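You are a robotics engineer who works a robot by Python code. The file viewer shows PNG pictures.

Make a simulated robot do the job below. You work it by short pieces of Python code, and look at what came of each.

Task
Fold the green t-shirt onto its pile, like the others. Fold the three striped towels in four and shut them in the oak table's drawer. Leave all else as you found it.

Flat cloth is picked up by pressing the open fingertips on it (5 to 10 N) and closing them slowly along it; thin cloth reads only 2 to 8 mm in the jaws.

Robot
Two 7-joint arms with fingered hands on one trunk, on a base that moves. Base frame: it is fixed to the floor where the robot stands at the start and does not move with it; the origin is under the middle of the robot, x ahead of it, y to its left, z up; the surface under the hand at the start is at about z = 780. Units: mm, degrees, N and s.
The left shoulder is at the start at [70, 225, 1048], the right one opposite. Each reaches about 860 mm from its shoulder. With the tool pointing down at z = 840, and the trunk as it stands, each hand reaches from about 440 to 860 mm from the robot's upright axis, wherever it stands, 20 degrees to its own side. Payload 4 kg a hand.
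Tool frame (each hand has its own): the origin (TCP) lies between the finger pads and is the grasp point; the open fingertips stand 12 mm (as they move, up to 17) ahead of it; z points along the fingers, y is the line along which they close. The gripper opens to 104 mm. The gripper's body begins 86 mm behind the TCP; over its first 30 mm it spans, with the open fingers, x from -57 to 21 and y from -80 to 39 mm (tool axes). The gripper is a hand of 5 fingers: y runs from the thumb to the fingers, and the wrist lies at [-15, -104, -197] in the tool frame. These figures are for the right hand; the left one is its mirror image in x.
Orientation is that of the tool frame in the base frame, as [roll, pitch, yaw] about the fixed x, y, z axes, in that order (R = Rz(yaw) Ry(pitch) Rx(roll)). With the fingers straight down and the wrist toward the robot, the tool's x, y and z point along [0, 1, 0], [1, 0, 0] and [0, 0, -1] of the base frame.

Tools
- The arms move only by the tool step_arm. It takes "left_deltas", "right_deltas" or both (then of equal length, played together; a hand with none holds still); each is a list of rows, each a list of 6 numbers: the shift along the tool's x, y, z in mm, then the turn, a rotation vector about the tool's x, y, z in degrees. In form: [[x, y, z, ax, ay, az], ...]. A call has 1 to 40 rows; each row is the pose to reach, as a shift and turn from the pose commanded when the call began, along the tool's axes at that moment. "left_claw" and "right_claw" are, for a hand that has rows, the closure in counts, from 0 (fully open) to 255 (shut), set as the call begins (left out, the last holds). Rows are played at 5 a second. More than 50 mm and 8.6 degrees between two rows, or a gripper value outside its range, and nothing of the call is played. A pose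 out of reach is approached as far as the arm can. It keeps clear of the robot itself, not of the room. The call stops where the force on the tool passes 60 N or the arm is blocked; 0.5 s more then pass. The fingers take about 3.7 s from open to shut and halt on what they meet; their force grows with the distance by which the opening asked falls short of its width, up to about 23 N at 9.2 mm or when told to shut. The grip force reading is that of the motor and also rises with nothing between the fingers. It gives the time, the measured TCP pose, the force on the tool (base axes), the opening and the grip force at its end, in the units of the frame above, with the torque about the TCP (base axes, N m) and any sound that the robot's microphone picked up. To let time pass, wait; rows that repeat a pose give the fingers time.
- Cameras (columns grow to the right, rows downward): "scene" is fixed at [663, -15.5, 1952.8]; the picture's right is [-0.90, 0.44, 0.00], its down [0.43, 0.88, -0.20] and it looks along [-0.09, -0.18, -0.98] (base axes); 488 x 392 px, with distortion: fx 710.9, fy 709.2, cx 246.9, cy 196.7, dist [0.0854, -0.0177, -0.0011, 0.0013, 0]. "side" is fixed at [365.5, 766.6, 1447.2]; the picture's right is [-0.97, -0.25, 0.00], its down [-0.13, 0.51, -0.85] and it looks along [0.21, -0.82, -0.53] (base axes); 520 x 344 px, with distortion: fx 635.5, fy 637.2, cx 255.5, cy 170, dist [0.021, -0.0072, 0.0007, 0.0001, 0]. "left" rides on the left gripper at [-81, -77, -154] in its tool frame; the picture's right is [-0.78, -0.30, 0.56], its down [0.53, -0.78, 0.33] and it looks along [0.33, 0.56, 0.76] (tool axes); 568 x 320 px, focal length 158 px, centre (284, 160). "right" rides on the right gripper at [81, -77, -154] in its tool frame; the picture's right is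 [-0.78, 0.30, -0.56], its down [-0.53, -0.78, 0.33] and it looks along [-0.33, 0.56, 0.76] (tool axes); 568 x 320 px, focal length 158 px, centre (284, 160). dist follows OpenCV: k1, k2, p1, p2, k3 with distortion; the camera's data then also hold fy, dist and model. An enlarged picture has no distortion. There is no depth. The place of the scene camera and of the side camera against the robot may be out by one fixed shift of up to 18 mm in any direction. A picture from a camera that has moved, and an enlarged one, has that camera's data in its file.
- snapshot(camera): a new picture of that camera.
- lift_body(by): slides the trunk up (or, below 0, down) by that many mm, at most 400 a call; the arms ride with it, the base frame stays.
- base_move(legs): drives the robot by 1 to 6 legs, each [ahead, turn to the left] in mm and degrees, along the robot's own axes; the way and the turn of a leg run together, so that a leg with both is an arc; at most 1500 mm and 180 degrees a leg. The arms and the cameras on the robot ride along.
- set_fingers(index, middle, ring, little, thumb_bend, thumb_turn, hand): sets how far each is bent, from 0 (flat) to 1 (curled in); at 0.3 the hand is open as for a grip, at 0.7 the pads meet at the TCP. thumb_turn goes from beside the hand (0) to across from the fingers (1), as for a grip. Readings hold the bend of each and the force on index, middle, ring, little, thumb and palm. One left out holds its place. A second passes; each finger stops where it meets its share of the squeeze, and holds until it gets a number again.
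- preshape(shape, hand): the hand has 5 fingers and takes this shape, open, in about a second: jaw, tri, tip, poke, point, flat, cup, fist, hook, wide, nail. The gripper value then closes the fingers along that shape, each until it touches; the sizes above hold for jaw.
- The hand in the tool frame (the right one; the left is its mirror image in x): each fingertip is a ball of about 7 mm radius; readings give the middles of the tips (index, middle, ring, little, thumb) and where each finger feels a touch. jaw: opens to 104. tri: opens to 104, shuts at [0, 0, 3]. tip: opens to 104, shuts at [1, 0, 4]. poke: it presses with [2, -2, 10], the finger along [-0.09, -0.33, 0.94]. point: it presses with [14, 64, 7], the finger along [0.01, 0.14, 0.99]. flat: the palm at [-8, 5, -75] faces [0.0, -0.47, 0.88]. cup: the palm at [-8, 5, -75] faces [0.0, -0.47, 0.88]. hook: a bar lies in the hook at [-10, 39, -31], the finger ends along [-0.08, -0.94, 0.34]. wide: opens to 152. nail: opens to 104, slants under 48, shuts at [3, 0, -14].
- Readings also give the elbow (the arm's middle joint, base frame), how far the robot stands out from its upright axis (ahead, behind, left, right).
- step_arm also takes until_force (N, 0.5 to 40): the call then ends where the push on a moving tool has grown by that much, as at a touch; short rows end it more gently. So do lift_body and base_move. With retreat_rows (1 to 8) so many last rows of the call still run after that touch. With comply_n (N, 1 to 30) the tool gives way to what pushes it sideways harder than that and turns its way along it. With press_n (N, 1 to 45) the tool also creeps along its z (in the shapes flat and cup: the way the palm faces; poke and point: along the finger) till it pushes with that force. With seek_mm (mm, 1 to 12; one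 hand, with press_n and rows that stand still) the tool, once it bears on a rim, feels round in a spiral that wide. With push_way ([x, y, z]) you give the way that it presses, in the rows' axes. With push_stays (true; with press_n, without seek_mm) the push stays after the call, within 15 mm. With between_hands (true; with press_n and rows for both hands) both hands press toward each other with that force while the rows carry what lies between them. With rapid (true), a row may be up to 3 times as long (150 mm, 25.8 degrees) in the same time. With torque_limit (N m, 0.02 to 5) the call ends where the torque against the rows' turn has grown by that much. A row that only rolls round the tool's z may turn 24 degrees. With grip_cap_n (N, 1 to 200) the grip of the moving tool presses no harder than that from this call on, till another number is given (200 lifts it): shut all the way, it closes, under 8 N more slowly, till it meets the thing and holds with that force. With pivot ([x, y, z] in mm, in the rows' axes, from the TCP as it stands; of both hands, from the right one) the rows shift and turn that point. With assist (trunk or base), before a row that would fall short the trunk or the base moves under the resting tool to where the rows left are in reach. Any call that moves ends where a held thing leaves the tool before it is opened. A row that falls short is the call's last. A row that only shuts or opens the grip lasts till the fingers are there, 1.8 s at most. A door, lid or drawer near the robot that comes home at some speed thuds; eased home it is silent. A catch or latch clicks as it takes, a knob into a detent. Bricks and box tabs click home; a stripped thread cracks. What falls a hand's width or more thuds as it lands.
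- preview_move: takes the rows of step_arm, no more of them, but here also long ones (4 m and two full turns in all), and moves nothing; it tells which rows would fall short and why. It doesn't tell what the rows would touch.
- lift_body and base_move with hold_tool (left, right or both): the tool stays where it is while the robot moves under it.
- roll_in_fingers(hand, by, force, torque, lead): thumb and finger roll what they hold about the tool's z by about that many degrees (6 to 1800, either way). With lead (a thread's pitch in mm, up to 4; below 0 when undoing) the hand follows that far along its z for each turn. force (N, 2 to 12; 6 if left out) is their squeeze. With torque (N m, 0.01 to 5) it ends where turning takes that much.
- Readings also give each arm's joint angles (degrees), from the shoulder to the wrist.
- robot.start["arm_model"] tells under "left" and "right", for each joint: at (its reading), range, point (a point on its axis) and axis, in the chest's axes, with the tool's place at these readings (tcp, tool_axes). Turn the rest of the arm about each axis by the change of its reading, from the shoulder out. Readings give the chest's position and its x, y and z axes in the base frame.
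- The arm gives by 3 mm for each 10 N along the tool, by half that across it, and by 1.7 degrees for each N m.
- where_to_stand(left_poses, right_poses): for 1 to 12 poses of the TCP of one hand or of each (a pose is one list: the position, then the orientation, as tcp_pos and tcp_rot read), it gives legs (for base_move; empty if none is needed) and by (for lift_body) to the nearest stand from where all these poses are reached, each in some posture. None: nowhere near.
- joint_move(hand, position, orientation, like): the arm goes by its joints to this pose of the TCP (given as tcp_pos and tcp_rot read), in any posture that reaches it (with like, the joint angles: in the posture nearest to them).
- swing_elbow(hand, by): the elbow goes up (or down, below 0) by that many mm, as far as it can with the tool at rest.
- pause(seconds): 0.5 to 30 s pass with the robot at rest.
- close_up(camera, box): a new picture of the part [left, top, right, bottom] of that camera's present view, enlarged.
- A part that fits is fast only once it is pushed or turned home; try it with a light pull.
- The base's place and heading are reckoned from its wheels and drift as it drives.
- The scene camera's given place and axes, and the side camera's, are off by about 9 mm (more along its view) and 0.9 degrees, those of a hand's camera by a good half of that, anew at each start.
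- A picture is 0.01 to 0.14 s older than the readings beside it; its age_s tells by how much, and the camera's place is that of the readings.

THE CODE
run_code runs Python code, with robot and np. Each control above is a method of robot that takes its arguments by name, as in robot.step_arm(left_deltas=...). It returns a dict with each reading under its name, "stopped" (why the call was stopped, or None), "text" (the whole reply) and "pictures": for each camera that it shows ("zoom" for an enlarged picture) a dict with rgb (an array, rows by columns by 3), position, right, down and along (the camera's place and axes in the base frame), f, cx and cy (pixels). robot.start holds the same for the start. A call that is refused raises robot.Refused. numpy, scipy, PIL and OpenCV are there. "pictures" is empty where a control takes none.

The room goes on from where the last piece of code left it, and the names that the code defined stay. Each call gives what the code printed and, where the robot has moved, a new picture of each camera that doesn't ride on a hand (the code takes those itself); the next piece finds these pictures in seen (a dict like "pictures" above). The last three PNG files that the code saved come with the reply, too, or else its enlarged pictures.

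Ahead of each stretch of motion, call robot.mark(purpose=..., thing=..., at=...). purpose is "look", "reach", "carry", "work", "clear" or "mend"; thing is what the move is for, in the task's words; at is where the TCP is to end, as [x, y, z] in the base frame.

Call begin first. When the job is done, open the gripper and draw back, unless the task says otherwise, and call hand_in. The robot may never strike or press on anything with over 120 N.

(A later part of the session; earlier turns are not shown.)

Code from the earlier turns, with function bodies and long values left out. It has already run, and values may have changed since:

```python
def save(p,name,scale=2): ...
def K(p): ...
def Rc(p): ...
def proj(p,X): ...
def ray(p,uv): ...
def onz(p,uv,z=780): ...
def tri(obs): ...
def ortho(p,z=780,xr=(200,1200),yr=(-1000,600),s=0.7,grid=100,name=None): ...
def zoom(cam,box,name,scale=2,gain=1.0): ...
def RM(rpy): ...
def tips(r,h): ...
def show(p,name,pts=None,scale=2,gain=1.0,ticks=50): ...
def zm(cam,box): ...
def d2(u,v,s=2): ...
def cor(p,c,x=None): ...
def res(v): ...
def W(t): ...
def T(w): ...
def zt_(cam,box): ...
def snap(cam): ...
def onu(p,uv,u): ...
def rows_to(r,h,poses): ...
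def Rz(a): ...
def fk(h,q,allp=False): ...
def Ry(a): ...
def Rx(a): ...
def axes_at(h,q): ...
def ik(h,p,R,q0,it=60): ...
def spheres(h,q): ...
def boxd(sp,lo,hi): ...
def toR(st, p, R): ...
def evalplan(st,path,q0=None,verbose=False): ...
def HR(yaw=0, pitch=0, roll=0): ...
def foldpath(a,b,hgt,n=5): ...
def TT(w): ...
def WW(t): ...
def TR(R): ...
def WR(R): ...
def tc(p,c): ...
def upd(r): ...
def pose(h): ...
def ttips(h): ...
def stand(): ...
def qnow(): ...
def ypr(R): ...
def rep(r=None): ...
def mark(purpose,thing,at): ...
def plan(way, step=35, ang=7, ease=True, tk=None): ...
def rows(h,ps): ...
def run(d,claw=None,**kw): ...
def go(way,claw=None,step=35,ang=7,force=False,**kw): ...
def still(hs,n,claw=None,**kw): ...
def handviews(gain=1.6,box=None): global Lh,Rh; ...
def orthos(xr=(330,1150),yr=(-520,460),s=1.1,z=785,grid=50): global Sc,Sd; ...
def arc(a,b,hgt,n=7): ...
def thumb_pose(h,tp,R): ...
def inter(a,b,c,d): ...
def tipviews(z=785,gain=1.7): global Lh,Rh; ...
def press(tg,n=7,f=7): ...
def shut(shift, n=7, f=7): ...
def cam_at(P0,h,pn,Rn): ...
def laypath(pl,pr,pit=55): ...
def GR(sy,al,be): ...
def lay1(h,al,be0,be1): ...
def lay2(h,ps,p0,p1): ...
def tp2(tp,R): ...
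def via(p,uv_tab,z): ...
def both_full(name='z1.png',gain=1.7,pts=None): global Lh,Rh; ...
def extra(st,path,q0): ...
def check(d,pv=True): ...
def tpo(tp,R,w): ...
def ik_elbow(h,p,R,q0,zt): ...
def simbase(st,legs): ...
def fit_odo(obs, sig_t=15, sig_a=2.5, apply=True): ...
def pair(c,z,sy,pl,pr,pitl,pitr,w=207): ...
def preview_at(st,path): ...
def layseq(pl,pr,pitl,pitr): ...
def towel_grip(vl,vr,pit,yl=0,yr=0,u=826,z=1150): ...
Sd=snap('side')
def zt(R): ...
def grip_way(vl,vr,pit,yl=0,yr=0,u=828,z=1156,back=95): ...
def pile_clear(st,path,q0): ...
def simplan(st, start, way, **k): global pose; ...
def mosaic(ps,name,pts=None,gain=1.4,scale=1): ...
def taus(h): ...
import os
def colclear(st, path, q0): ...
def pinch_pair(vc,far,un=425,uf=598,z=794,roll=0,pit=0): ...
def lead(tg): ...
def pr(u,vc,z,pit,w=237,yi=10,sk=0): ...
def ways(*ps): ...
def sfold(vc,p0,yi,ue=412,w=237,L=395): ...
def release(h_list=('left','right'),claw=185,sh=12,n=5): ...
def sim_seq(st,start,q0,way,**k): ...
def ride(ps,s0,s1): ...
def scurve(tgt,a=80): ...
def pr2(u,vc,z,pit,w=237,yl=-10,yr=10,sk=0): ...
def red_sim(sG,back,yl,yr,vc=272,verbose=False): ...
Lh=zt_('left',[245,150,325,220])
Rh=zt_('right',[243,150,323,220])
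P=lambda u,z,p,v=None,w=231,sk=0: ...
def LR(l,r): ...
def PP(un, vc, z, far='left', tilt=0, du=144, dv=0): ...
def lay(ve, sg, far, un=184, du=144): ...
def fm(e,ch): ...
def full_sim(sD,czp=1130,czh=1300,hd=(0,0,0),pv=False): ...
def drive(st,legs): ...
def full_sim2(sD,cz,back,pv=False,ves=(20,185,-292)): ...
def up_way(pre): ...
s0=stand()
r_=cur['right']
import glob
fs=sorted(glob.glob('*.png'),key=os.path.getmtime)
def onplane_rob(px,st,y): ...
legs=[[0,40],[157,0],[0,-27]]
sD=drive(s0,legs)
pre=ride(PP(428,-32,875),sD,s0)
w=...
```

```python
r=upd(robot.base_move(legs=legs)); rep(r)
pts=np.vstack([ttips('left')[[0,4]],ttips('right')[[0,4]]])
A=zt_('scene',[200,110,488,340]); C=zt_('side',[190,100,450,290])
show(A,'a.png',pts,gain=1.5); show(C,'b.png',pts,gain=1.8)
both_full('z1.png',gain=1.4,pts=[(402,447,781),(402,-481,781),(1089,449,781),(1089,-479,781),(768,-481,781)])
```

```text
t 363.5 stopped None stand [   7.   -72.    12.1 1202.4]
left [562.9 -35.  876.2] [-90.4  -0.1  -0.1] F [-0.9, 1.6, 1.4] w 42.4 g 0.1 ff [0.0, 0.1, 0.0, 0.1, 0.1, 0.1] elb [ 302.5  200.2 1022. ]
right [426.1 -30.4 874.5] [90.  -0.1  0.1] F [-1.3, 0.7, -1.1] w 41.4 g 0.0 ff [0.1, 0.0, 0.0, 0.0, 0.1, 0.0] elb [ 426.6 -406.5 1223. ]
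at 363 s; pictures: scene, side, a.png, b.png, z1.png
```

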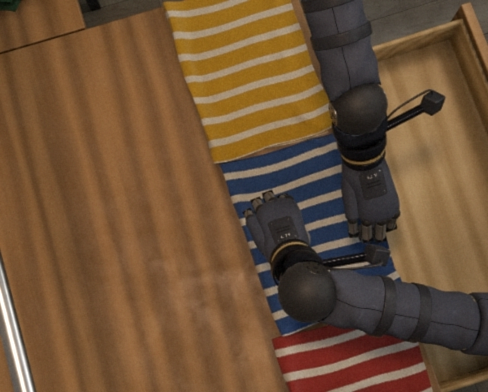

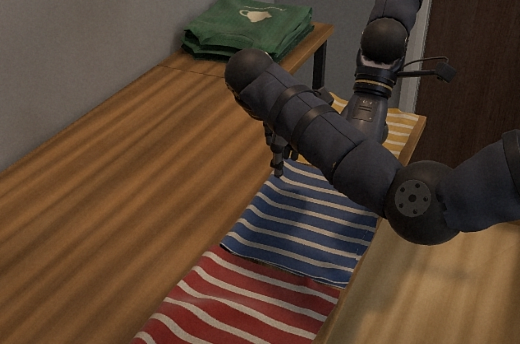

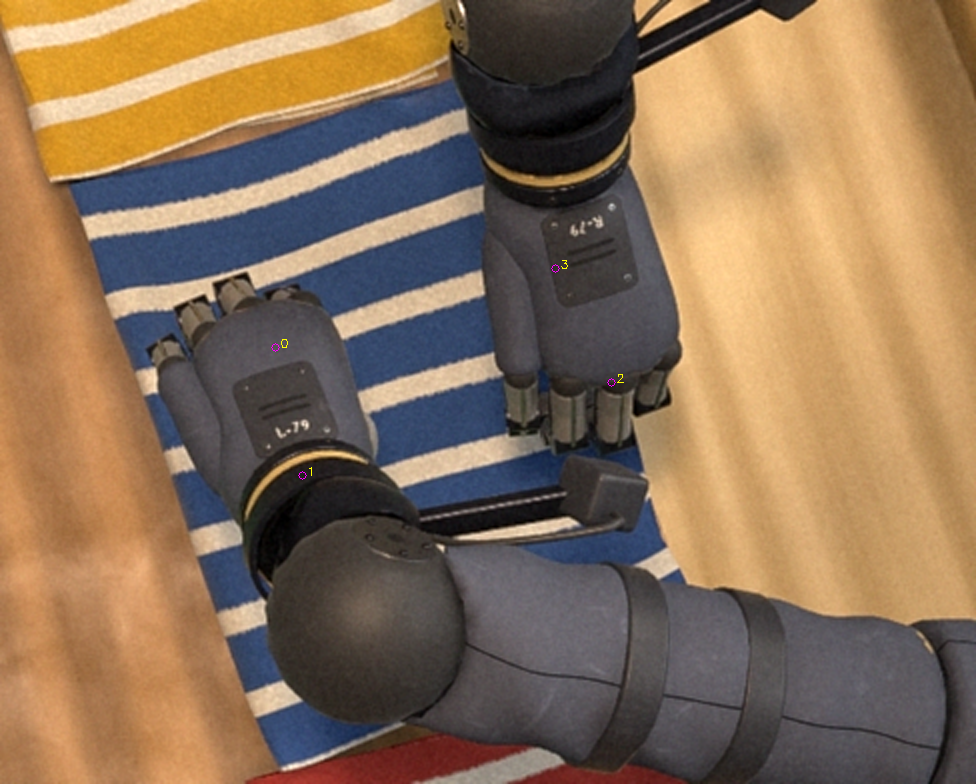

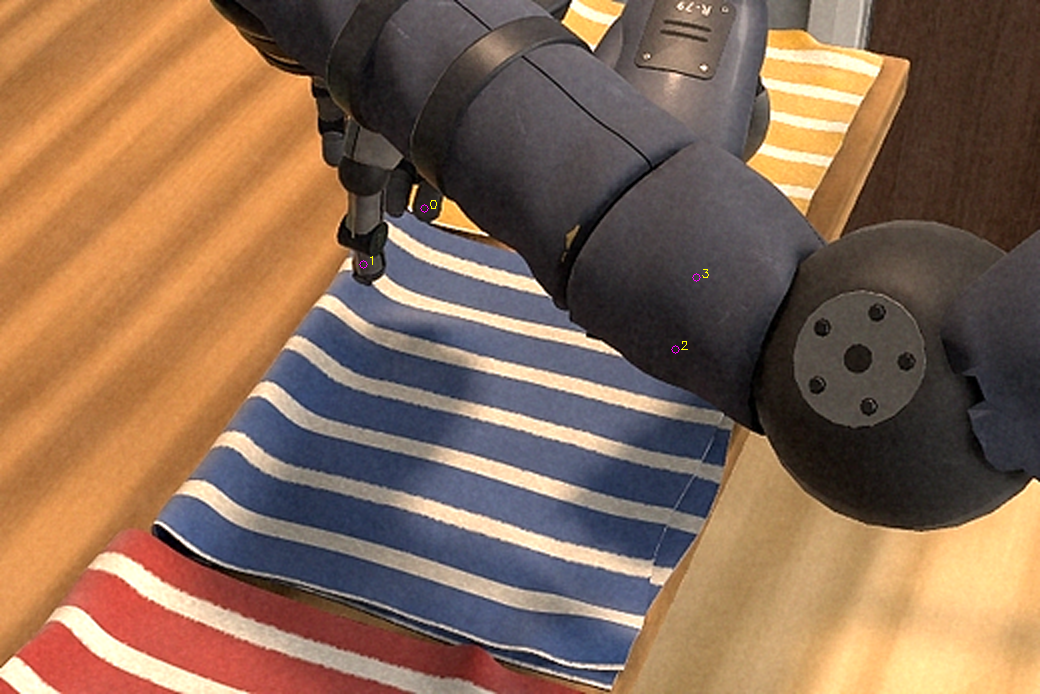

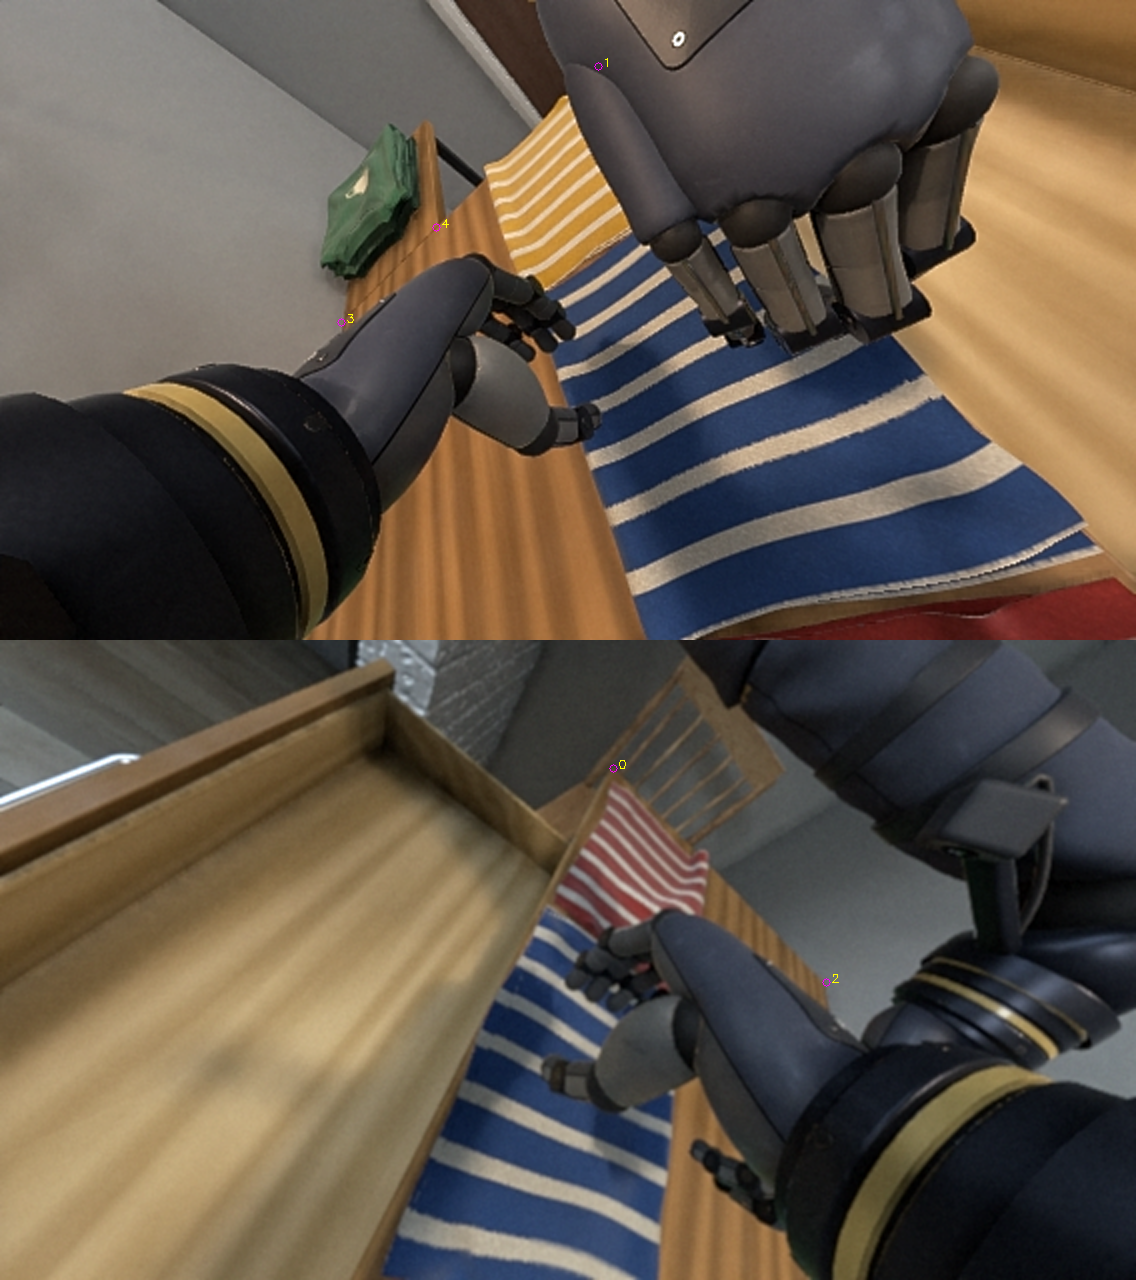

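```python
def PQ(un,vc,z,far='left',du=144,dv=0):
    o={}
    for h,y in(('left',-90),('right',90)): o[h]=(np.array([un+(du if h==far else 0),vc+(dv if h==far else 0),z],float),HR(y,1.2))
    return o
mark('reach','blue striped towel',[500,-32,792])
tg=PQ(428,-32,797,du=142,dv=-1)
r=go(ways(tg),step=24)
r=press(tg,n=5,f=7)
tipviews()
```

```text
rows 4 err,jm,aa,body,towel,wall,table [  0.   20.3  44.8 117.1 308.6 460.   48.4] chimney [258. 259. 260. 262.] Lelbow end [ 296.5  189.2 1011.2]
['every row is in reach']
t 364.7 stopped None stand [   7.   -72.8   12.1 1202.9]
left [569.7 -33.7 796.4] [-89.9   1.2  -0.2] F [-1.8, -1.5, 0.5] w 42.4 g 0.0 ff [0.0, 0.0, 0.0, 0.0, 0.0, 0.0] elb [ 299.4  194.6 1017. ]
right [427.9 -32.3 797. ] [90.1  1.1 -0.2] F [-1.1, -0.8, 0.3] w 41.4 g 0.1 ff [0.0, 0.0, 0.1, 0.1, 0.1, 0.0] elb [ 429.8 -395.7 1169. ]
t 366.2 stopped None stand [   5.5  -73.    12.1 1202.8]
left [569.9 -33.1 793.1] [-89.8   1.2   0.5] F [0.2, 1.8, 6.3] w 43.2 g 0.0 ff [0.1, 0.0, 0.0, 0.0, 0.1, 0.0] elb [ 298.4  194.5 1015. ]
right [427.6 -31.6 793.9] [90.1  1.   0.1] F [-2.6, -0.5, 3.5] w 43.2 g 0.1 ff [0.0, 0.1, 0.0, 0.0, 0.1, 0.1] elb [ 430.3 -392.7 1168. ]
at 366 s; pictures: scene, side, z1.png, z2.png
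```

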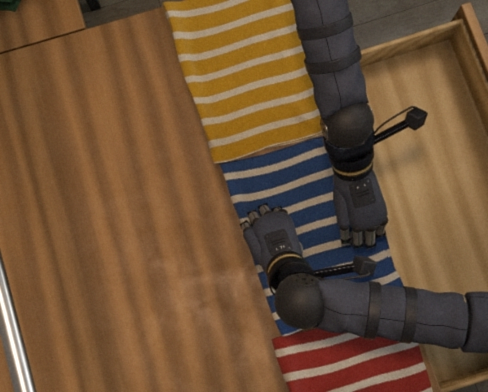

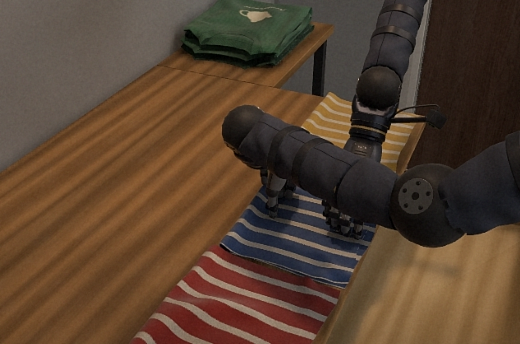

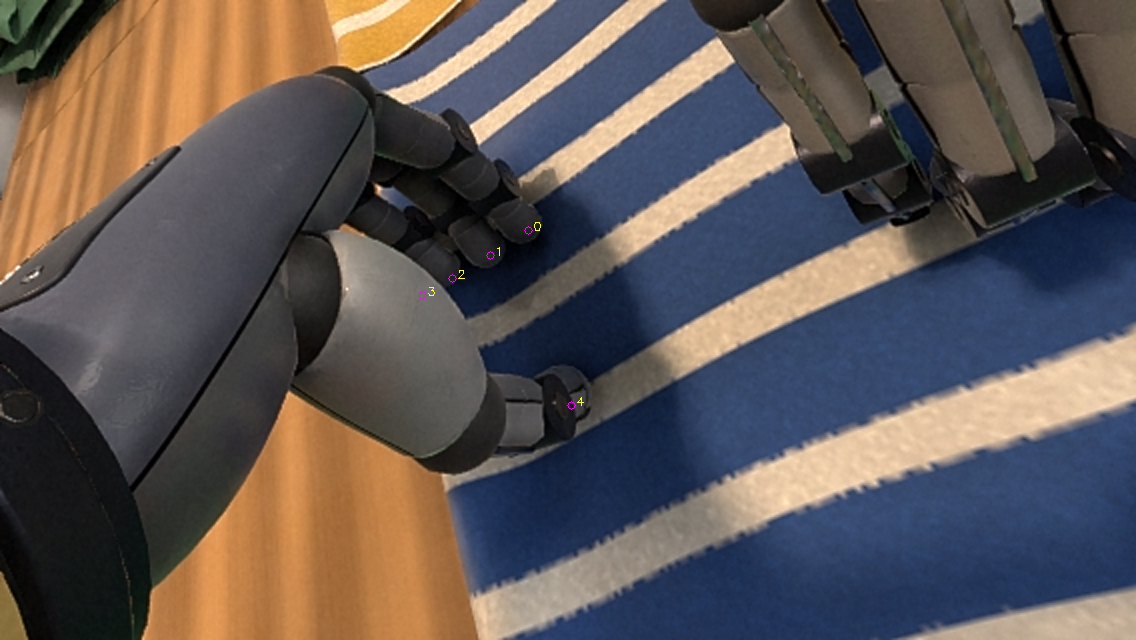

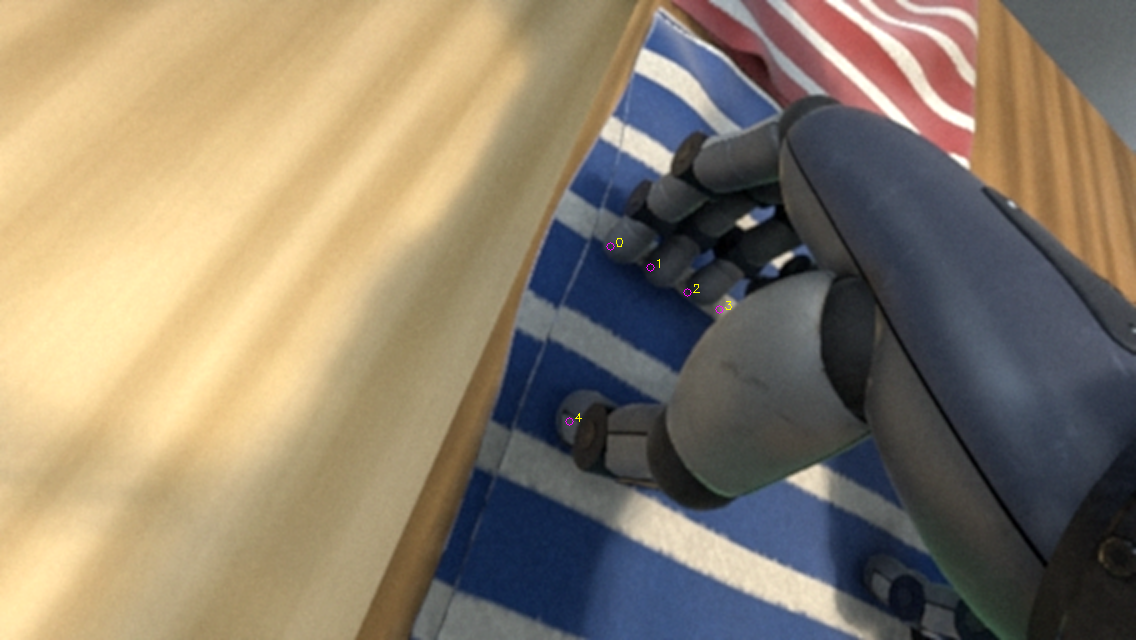

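```python
r=shut({'left':0,'right':0},n=9,f=7.5)
tipviews()
```

```text
t 369.9 stopped None stand [   5.2  -73.2   12.1 1202.9]
left [570.  -33.6 793.6] [-89.8   1.4   0.5] F [-0.5, -0.5, 7.4] w 0.0 g 22.9 ff [0.1, 0.0, 0.1, 0.0, 0.0, 0.1] elb [ 298.4  194.5 1015. ]
right [428.  -31.2 793. ] [90.1  1.2  0. ] F [-1.9, -3.0, 7.9] w 0.0 g 23.1 ff [0.0, 0.0, 0.1, 0.1, 0.0, 0.1] elb [ 430.3 -392.7 1167. ]
at 370 s; pictures: scene, side, z1.png, z2.png
```

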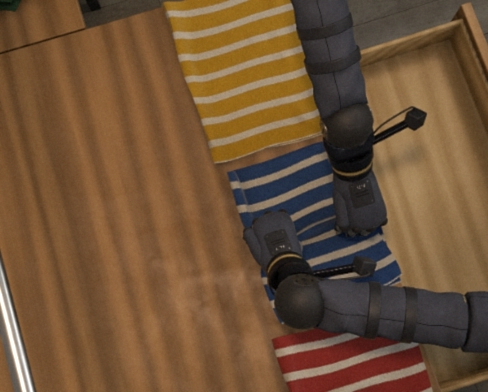

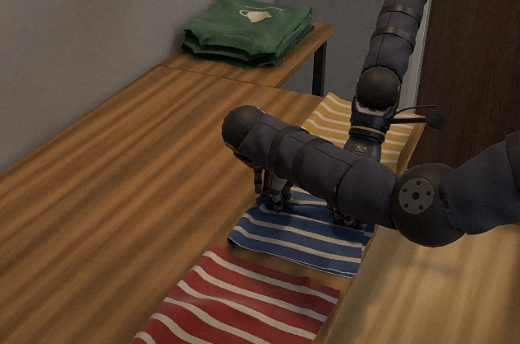

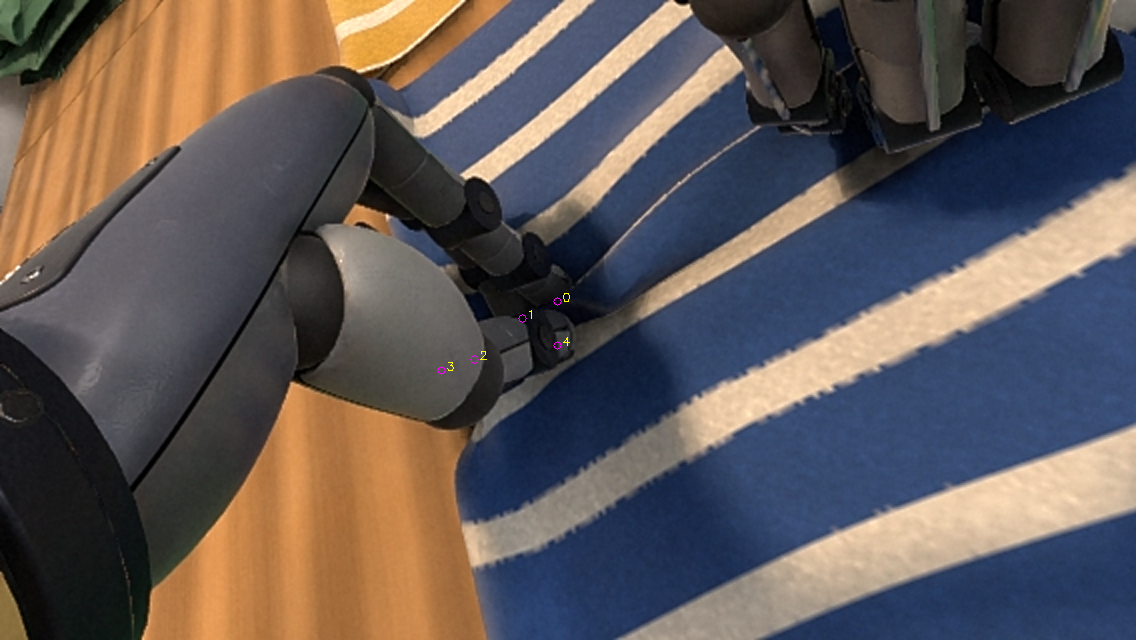

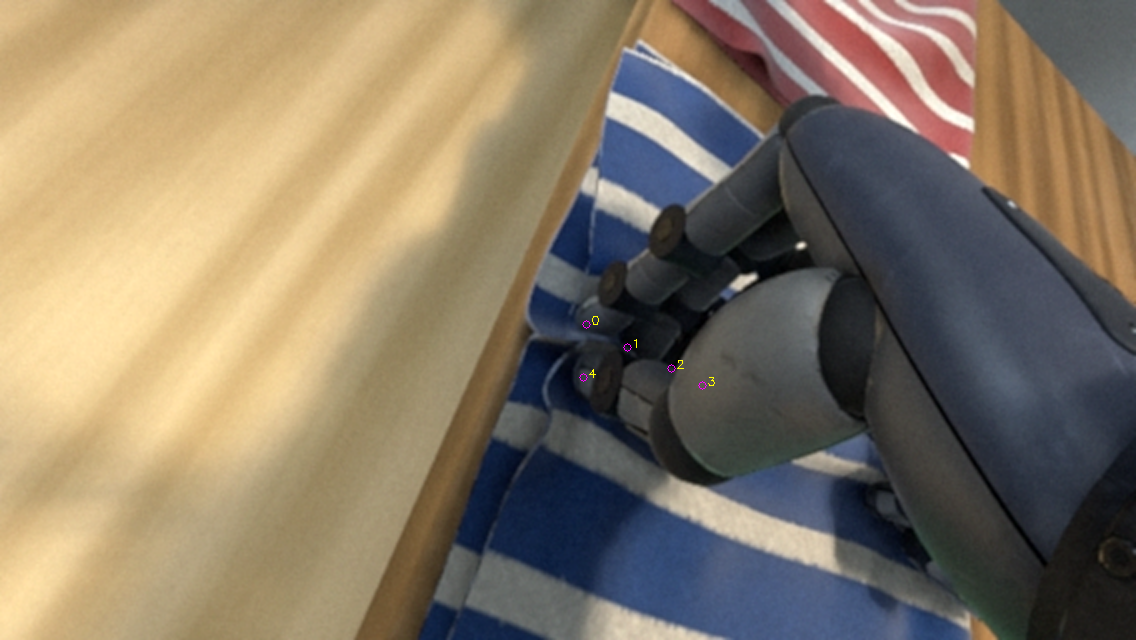

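```python
mark('work','blue striped towel',[470,-30,965])
r=go(ways(PQ(428,-32,840,du=143,dv=-1)),step=16)
tipviews()
C=zt_('side',[200,140,420,300]); show(C,'b.png',gain=1.8)
```

```text
rows 4 err,jm,aa,body,towel,wall,table [  0.   22.   45.9 122.8 320.1 459.   54.7] chimney [259. 258. 256. 255.] Lelbow end [ 305.   208.  1031.2]
['every row is in reach']
t 371.3 stopped None stand [   7.1  -72.6   12.1 1202.8]
left [570.9 -32.5 836.2] [-90.3   1.1  -0.5] F [-2.7, 1.1, 0.5] w 0.0 g 22.7 ff [0.0, 0.0, 0.0, 0.0, 0.0, 0.0] elb [ 305.   203.7 1027. ]
right [428.6 -33.2 835.8] [89.6  1.3  0.1] F [-1.8, -2.9, -1.9] w 0.0 g 23.9 ff [0.0, 0.0, 0.0, 0.0, 0.0, 0.0] elb [ 426.6 -406.5 1194. ]
at 371 s; pictures: scene, side, z1.png, z2.png, b.png
```

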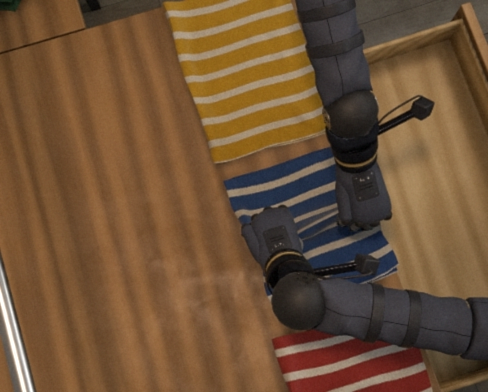

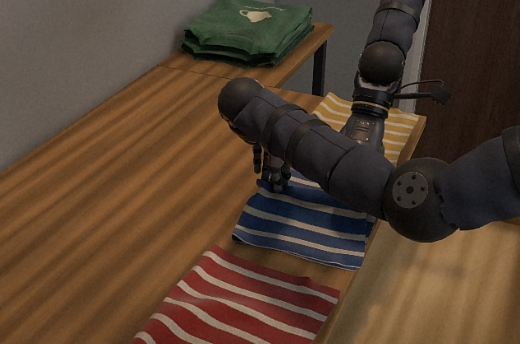

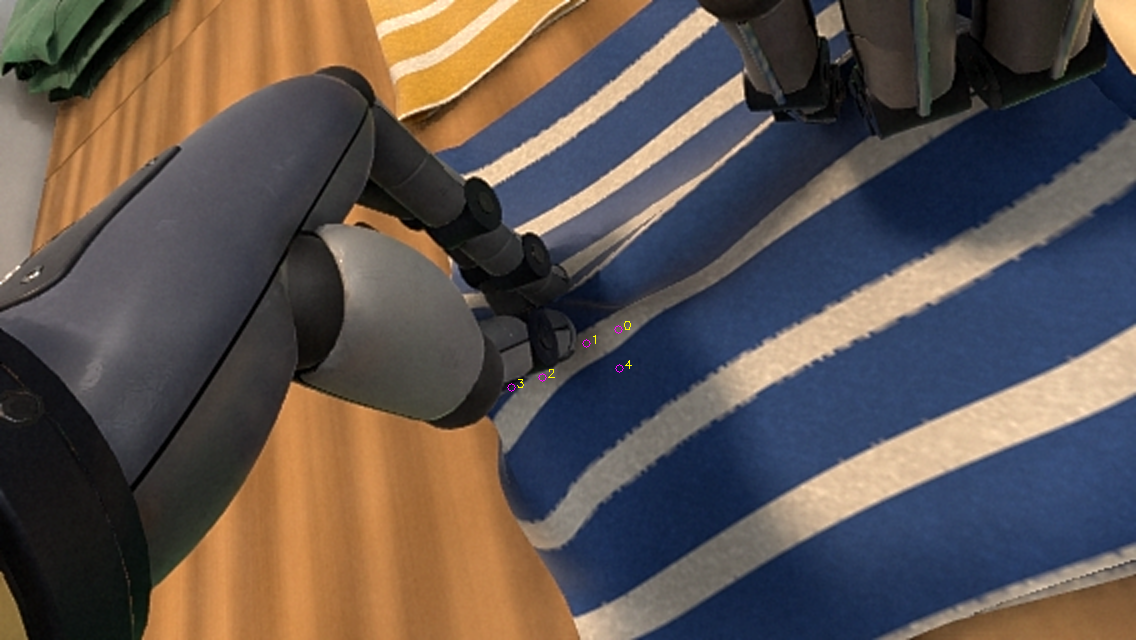

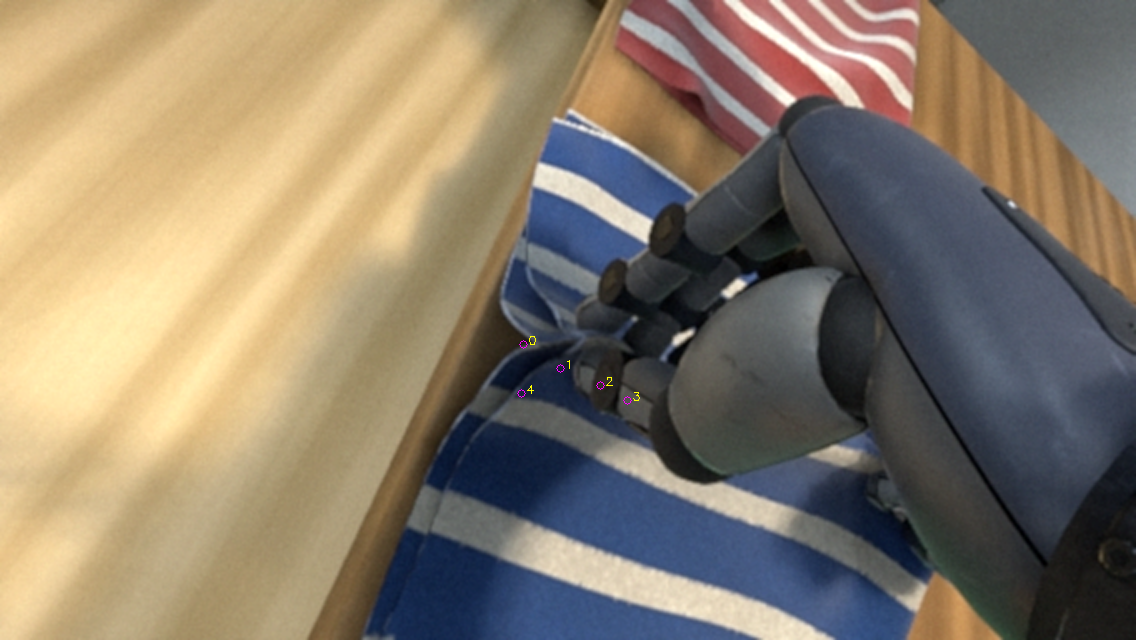

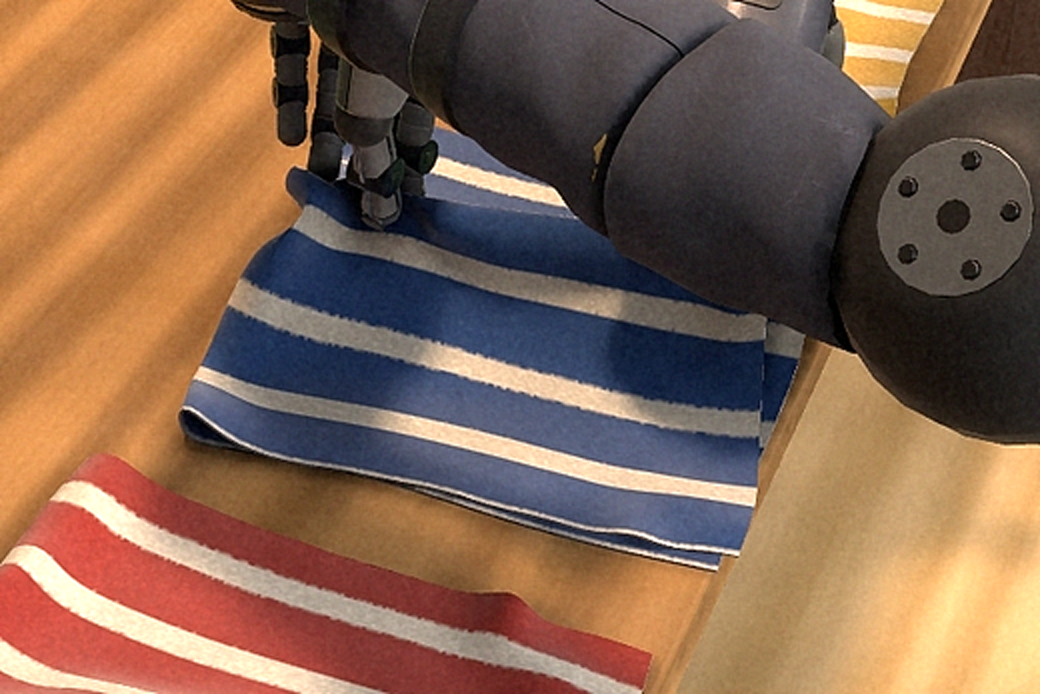

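```python
r=go(ways(PQ(428,-30,925,du=143),PQ(408,-10,962,du=143)),step=28)
mark('carry','blue striped towel',[295,-45,962])
r=upd(robot.base_move(legs=[[-190,0]])); rep(r)
A=zt_('scene',[290,80,488,330]); C=zt_('side',[300,60,520,290])
show(A,'a.png',gain=1.5); show(C,'b.png',gain=1.8)
both_full('z1.png',gain=1.4)
```

```text
rows 6 err,jm,aa,body,towel,wall,table [  0.   21.5  48.  131.8 253.8 457.3 107.7] chimney [254. 252. 250. 248. 239. 229.] Lelbow end [ 314.2  256.  1066. ]
['every row is in reach']
t 373.6 stopped None stand [   7.   -72.8   12.1 1202.6]
left [550.7 -10.6 961.2] [-89.8   1.2   0. ] F [-3.4, 0.0, 1.0] w 0.0 g 23.0 ff [0.0, 0.1, 0.0, 0.1, 0.0, 0.0] elb [ 311.   245.3 1054. ]
right [407.7  -9.2 961.5] [90.1  1.3  0.1] F [-2.1, -1.1, -2.4] w 0.0 g 23.8 ff [0.0, 0.1, 0.1, 0.0, 0.0, 0.0] elb [ 418.5 -406.9 1272. ]
t 375.8 stopped None stand [-178.7 -112.7   12.1 1202.7]
left [365.  -49.7 962.6] [-89.7   1.2   0.2] F [-2.7, 0.5, -0.9] w 0.0 g 22.8 ff [0.1, 0.0, 0.0, 0.0, 0.0, 0.0] elb [ 126.9  206.7 1054. ]
right [221.9 -48.5 962.5] [90.2  1.3 -0.1] F [0.6, 0.7, -2.5] w 0.0 g 22.2 ff [0.0, 0.0, 0.0, 0.0, 0.1, 0.0] elb [ 235.4 -445.3 1272. ]
at 379 s; pictures: scene, side, a.png, b.png, z1.png
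```

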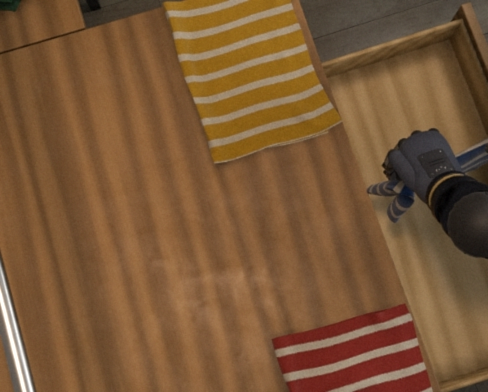

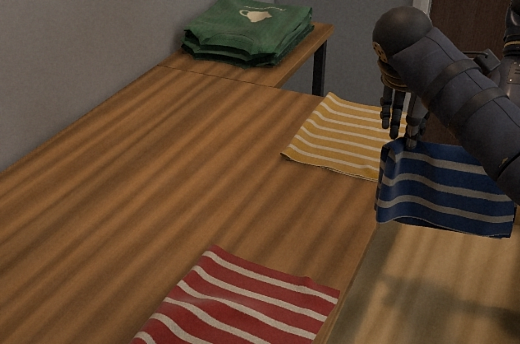

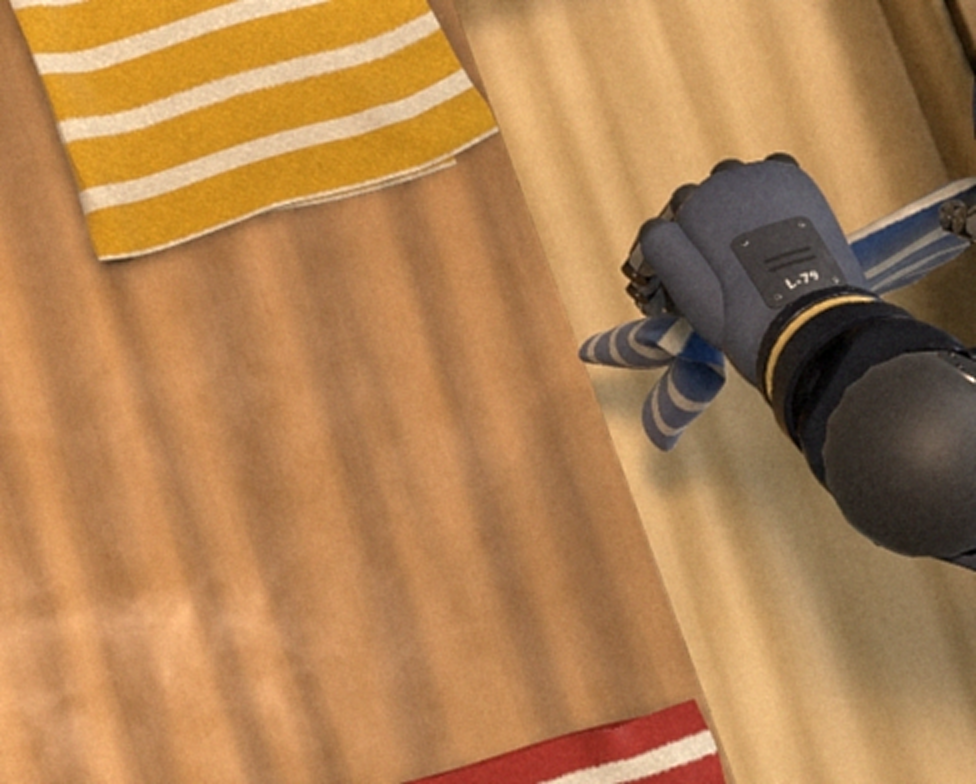

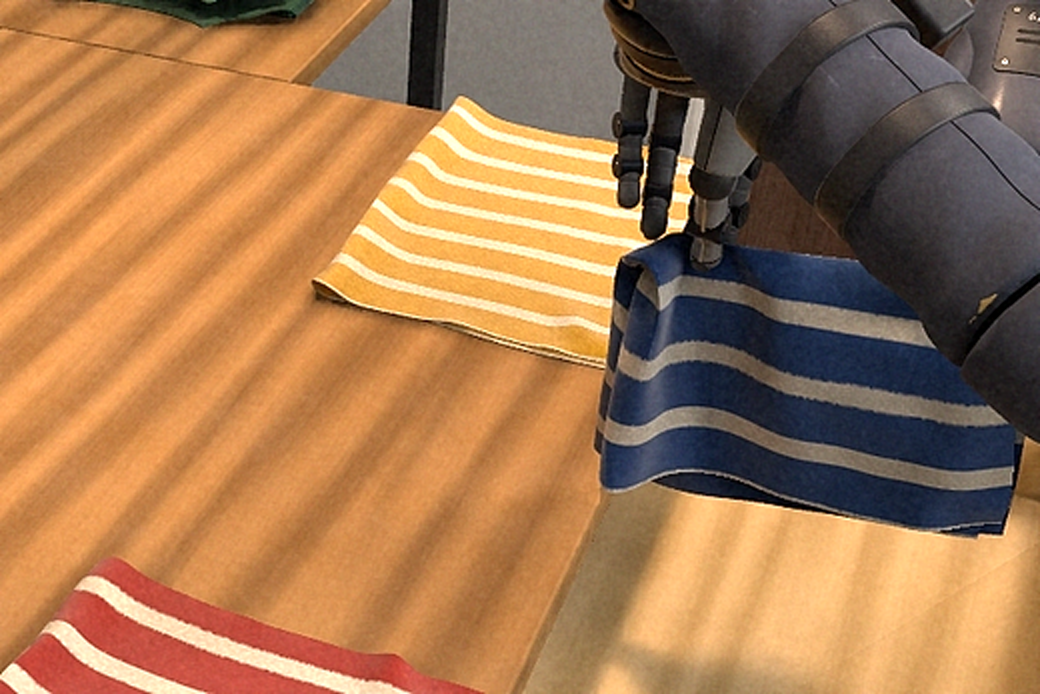

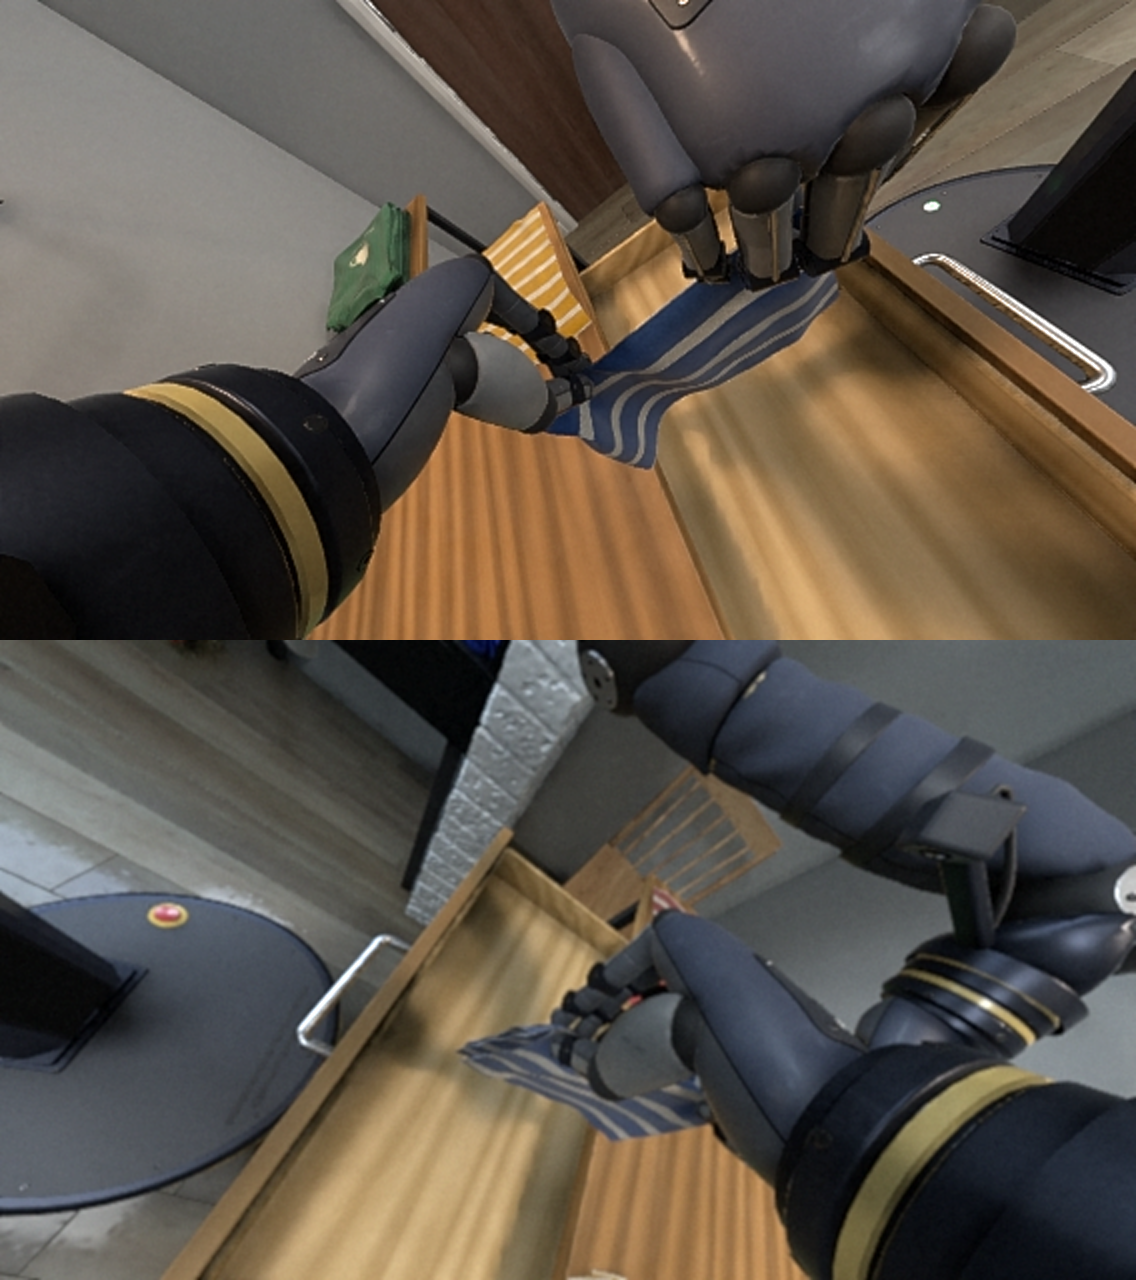

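```python
print('left lobe',tri([(A,d2(668,448)),(C,d2(603,490)),(Lh,d2(654,468))]))
print('right lobe',tri([(A,d2(582,354)),(Rh,d2(612,500))]))
print('near corner',tri([(C,d2(1003,534)),(Rh,d2(459,411))]))
print('drawer panel top-left inner',onz(Rh,d2(512,190),754),'wall top corner',onz(Rh,d2(497,222),744))
print('handle',onz(Rh,d2(381,297),711),onz(Rh,d2(299,398),711),onz(Lh,d2(932,256),711),onz(Lh,d2(1114,378),711))
for px in((900,345),(1000,440),(1120,552)): print('floor/front line',onz(Lh,d2(*px),682))
for px in((880,262),(1120,478)): print('wall top',onz(Lh,d2(*px),744))
```

```text
left lobe (array([387.3,   0.5, 830. ]), [2.178928810800558, 3.084099693590481, 2.445662687853002])
right lobe (array([405.6, -62.5, 803.4]), [2.517088468203245, 2.5170884682031858])
near corner (array([198.6, -57.5, 822.5]), [1.8176976995468672, 1.8176976995468523])
drawer panel top-left inner [123.4 301.7 754. ] wall top corner [133.  233.4 744. ]
handle [ 74.6  46.9 711. ] [ 78.7 -86.2 711. ] [ 82.3 -89.2 711. ] [ 79.3  46.8 711. ]
floor/front line [146.6 -34.1 682. ]
floor/front line [147.7  62.  682. ]
floor/front line [147.7 140.3 682. ]
wall top [127.3 -96.4 744. ]
wall top [138.1  93.8 744. ]
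at 379 s; pictures: none, as the robot has not moved
```

```python
def lay2(vf,sg,far,un=191,du=143):
    # vf: where the pinch ends; sg: way of travel along v
    return [PP(un+8,vf-sg*185,905,far,0,du),PP(un,vf-sg*186,852,far,0,du),PP(un,vf-sg*142,816,far,-sg*6,du),PP(un,vf-sg*72,762,far,-sg*16,du),PP(un,vf-sg*20,724,far,-sg*23,du),PP(un,vf,709,far,-sg*26,du)]
mark('carry','blue striped towel',[262,-108,709])
r=go(ways(*lay2(-108,-1,'left')),step=24)
A=zt_('scene',[290,60,488,330]); C=zt_('side',[330,150,520,344])
show(A,'a.png',gain=1.5); show(C,'b.png',gain=1.8)
both_full('z1.png',gain=1.4)
```

```text
rows 20 err,jm,aa,body,towel,wall,table [  0.    9.8  46.8 102.  427.3 668.8  15. ] chimney [211. 163. 139. 146. 195. 256. 316.] Lelbow end [ 116.2   84.6 1021.7]
['every row is in reach']
t 383.8 stopped None stand [-177.  -112.9   12.1 1202.6]
left [ 334.7 -108.9  708.2] [-89.8 -26.   -0.2] F [-3.1, 0.2, 2.5] w 0.0 g 23.4 ff [0.1, 0.1, 0.0, 0.0, 0.1, 0.1] elb [ 120.2   85.9 1024. ]
right [ 192.  -109.   708.1] [89.9 26.   0.1] F [0.0, 1.9, -2.1] w 0.0 g 22.9 ff [0.1, 0.0, 0.0, 0.0, 0.1, 0.0] elb [ 163.2 -509.4 1054. ]
at 384 s; pictures: scene, side, a.png, b.png, z1.png
```

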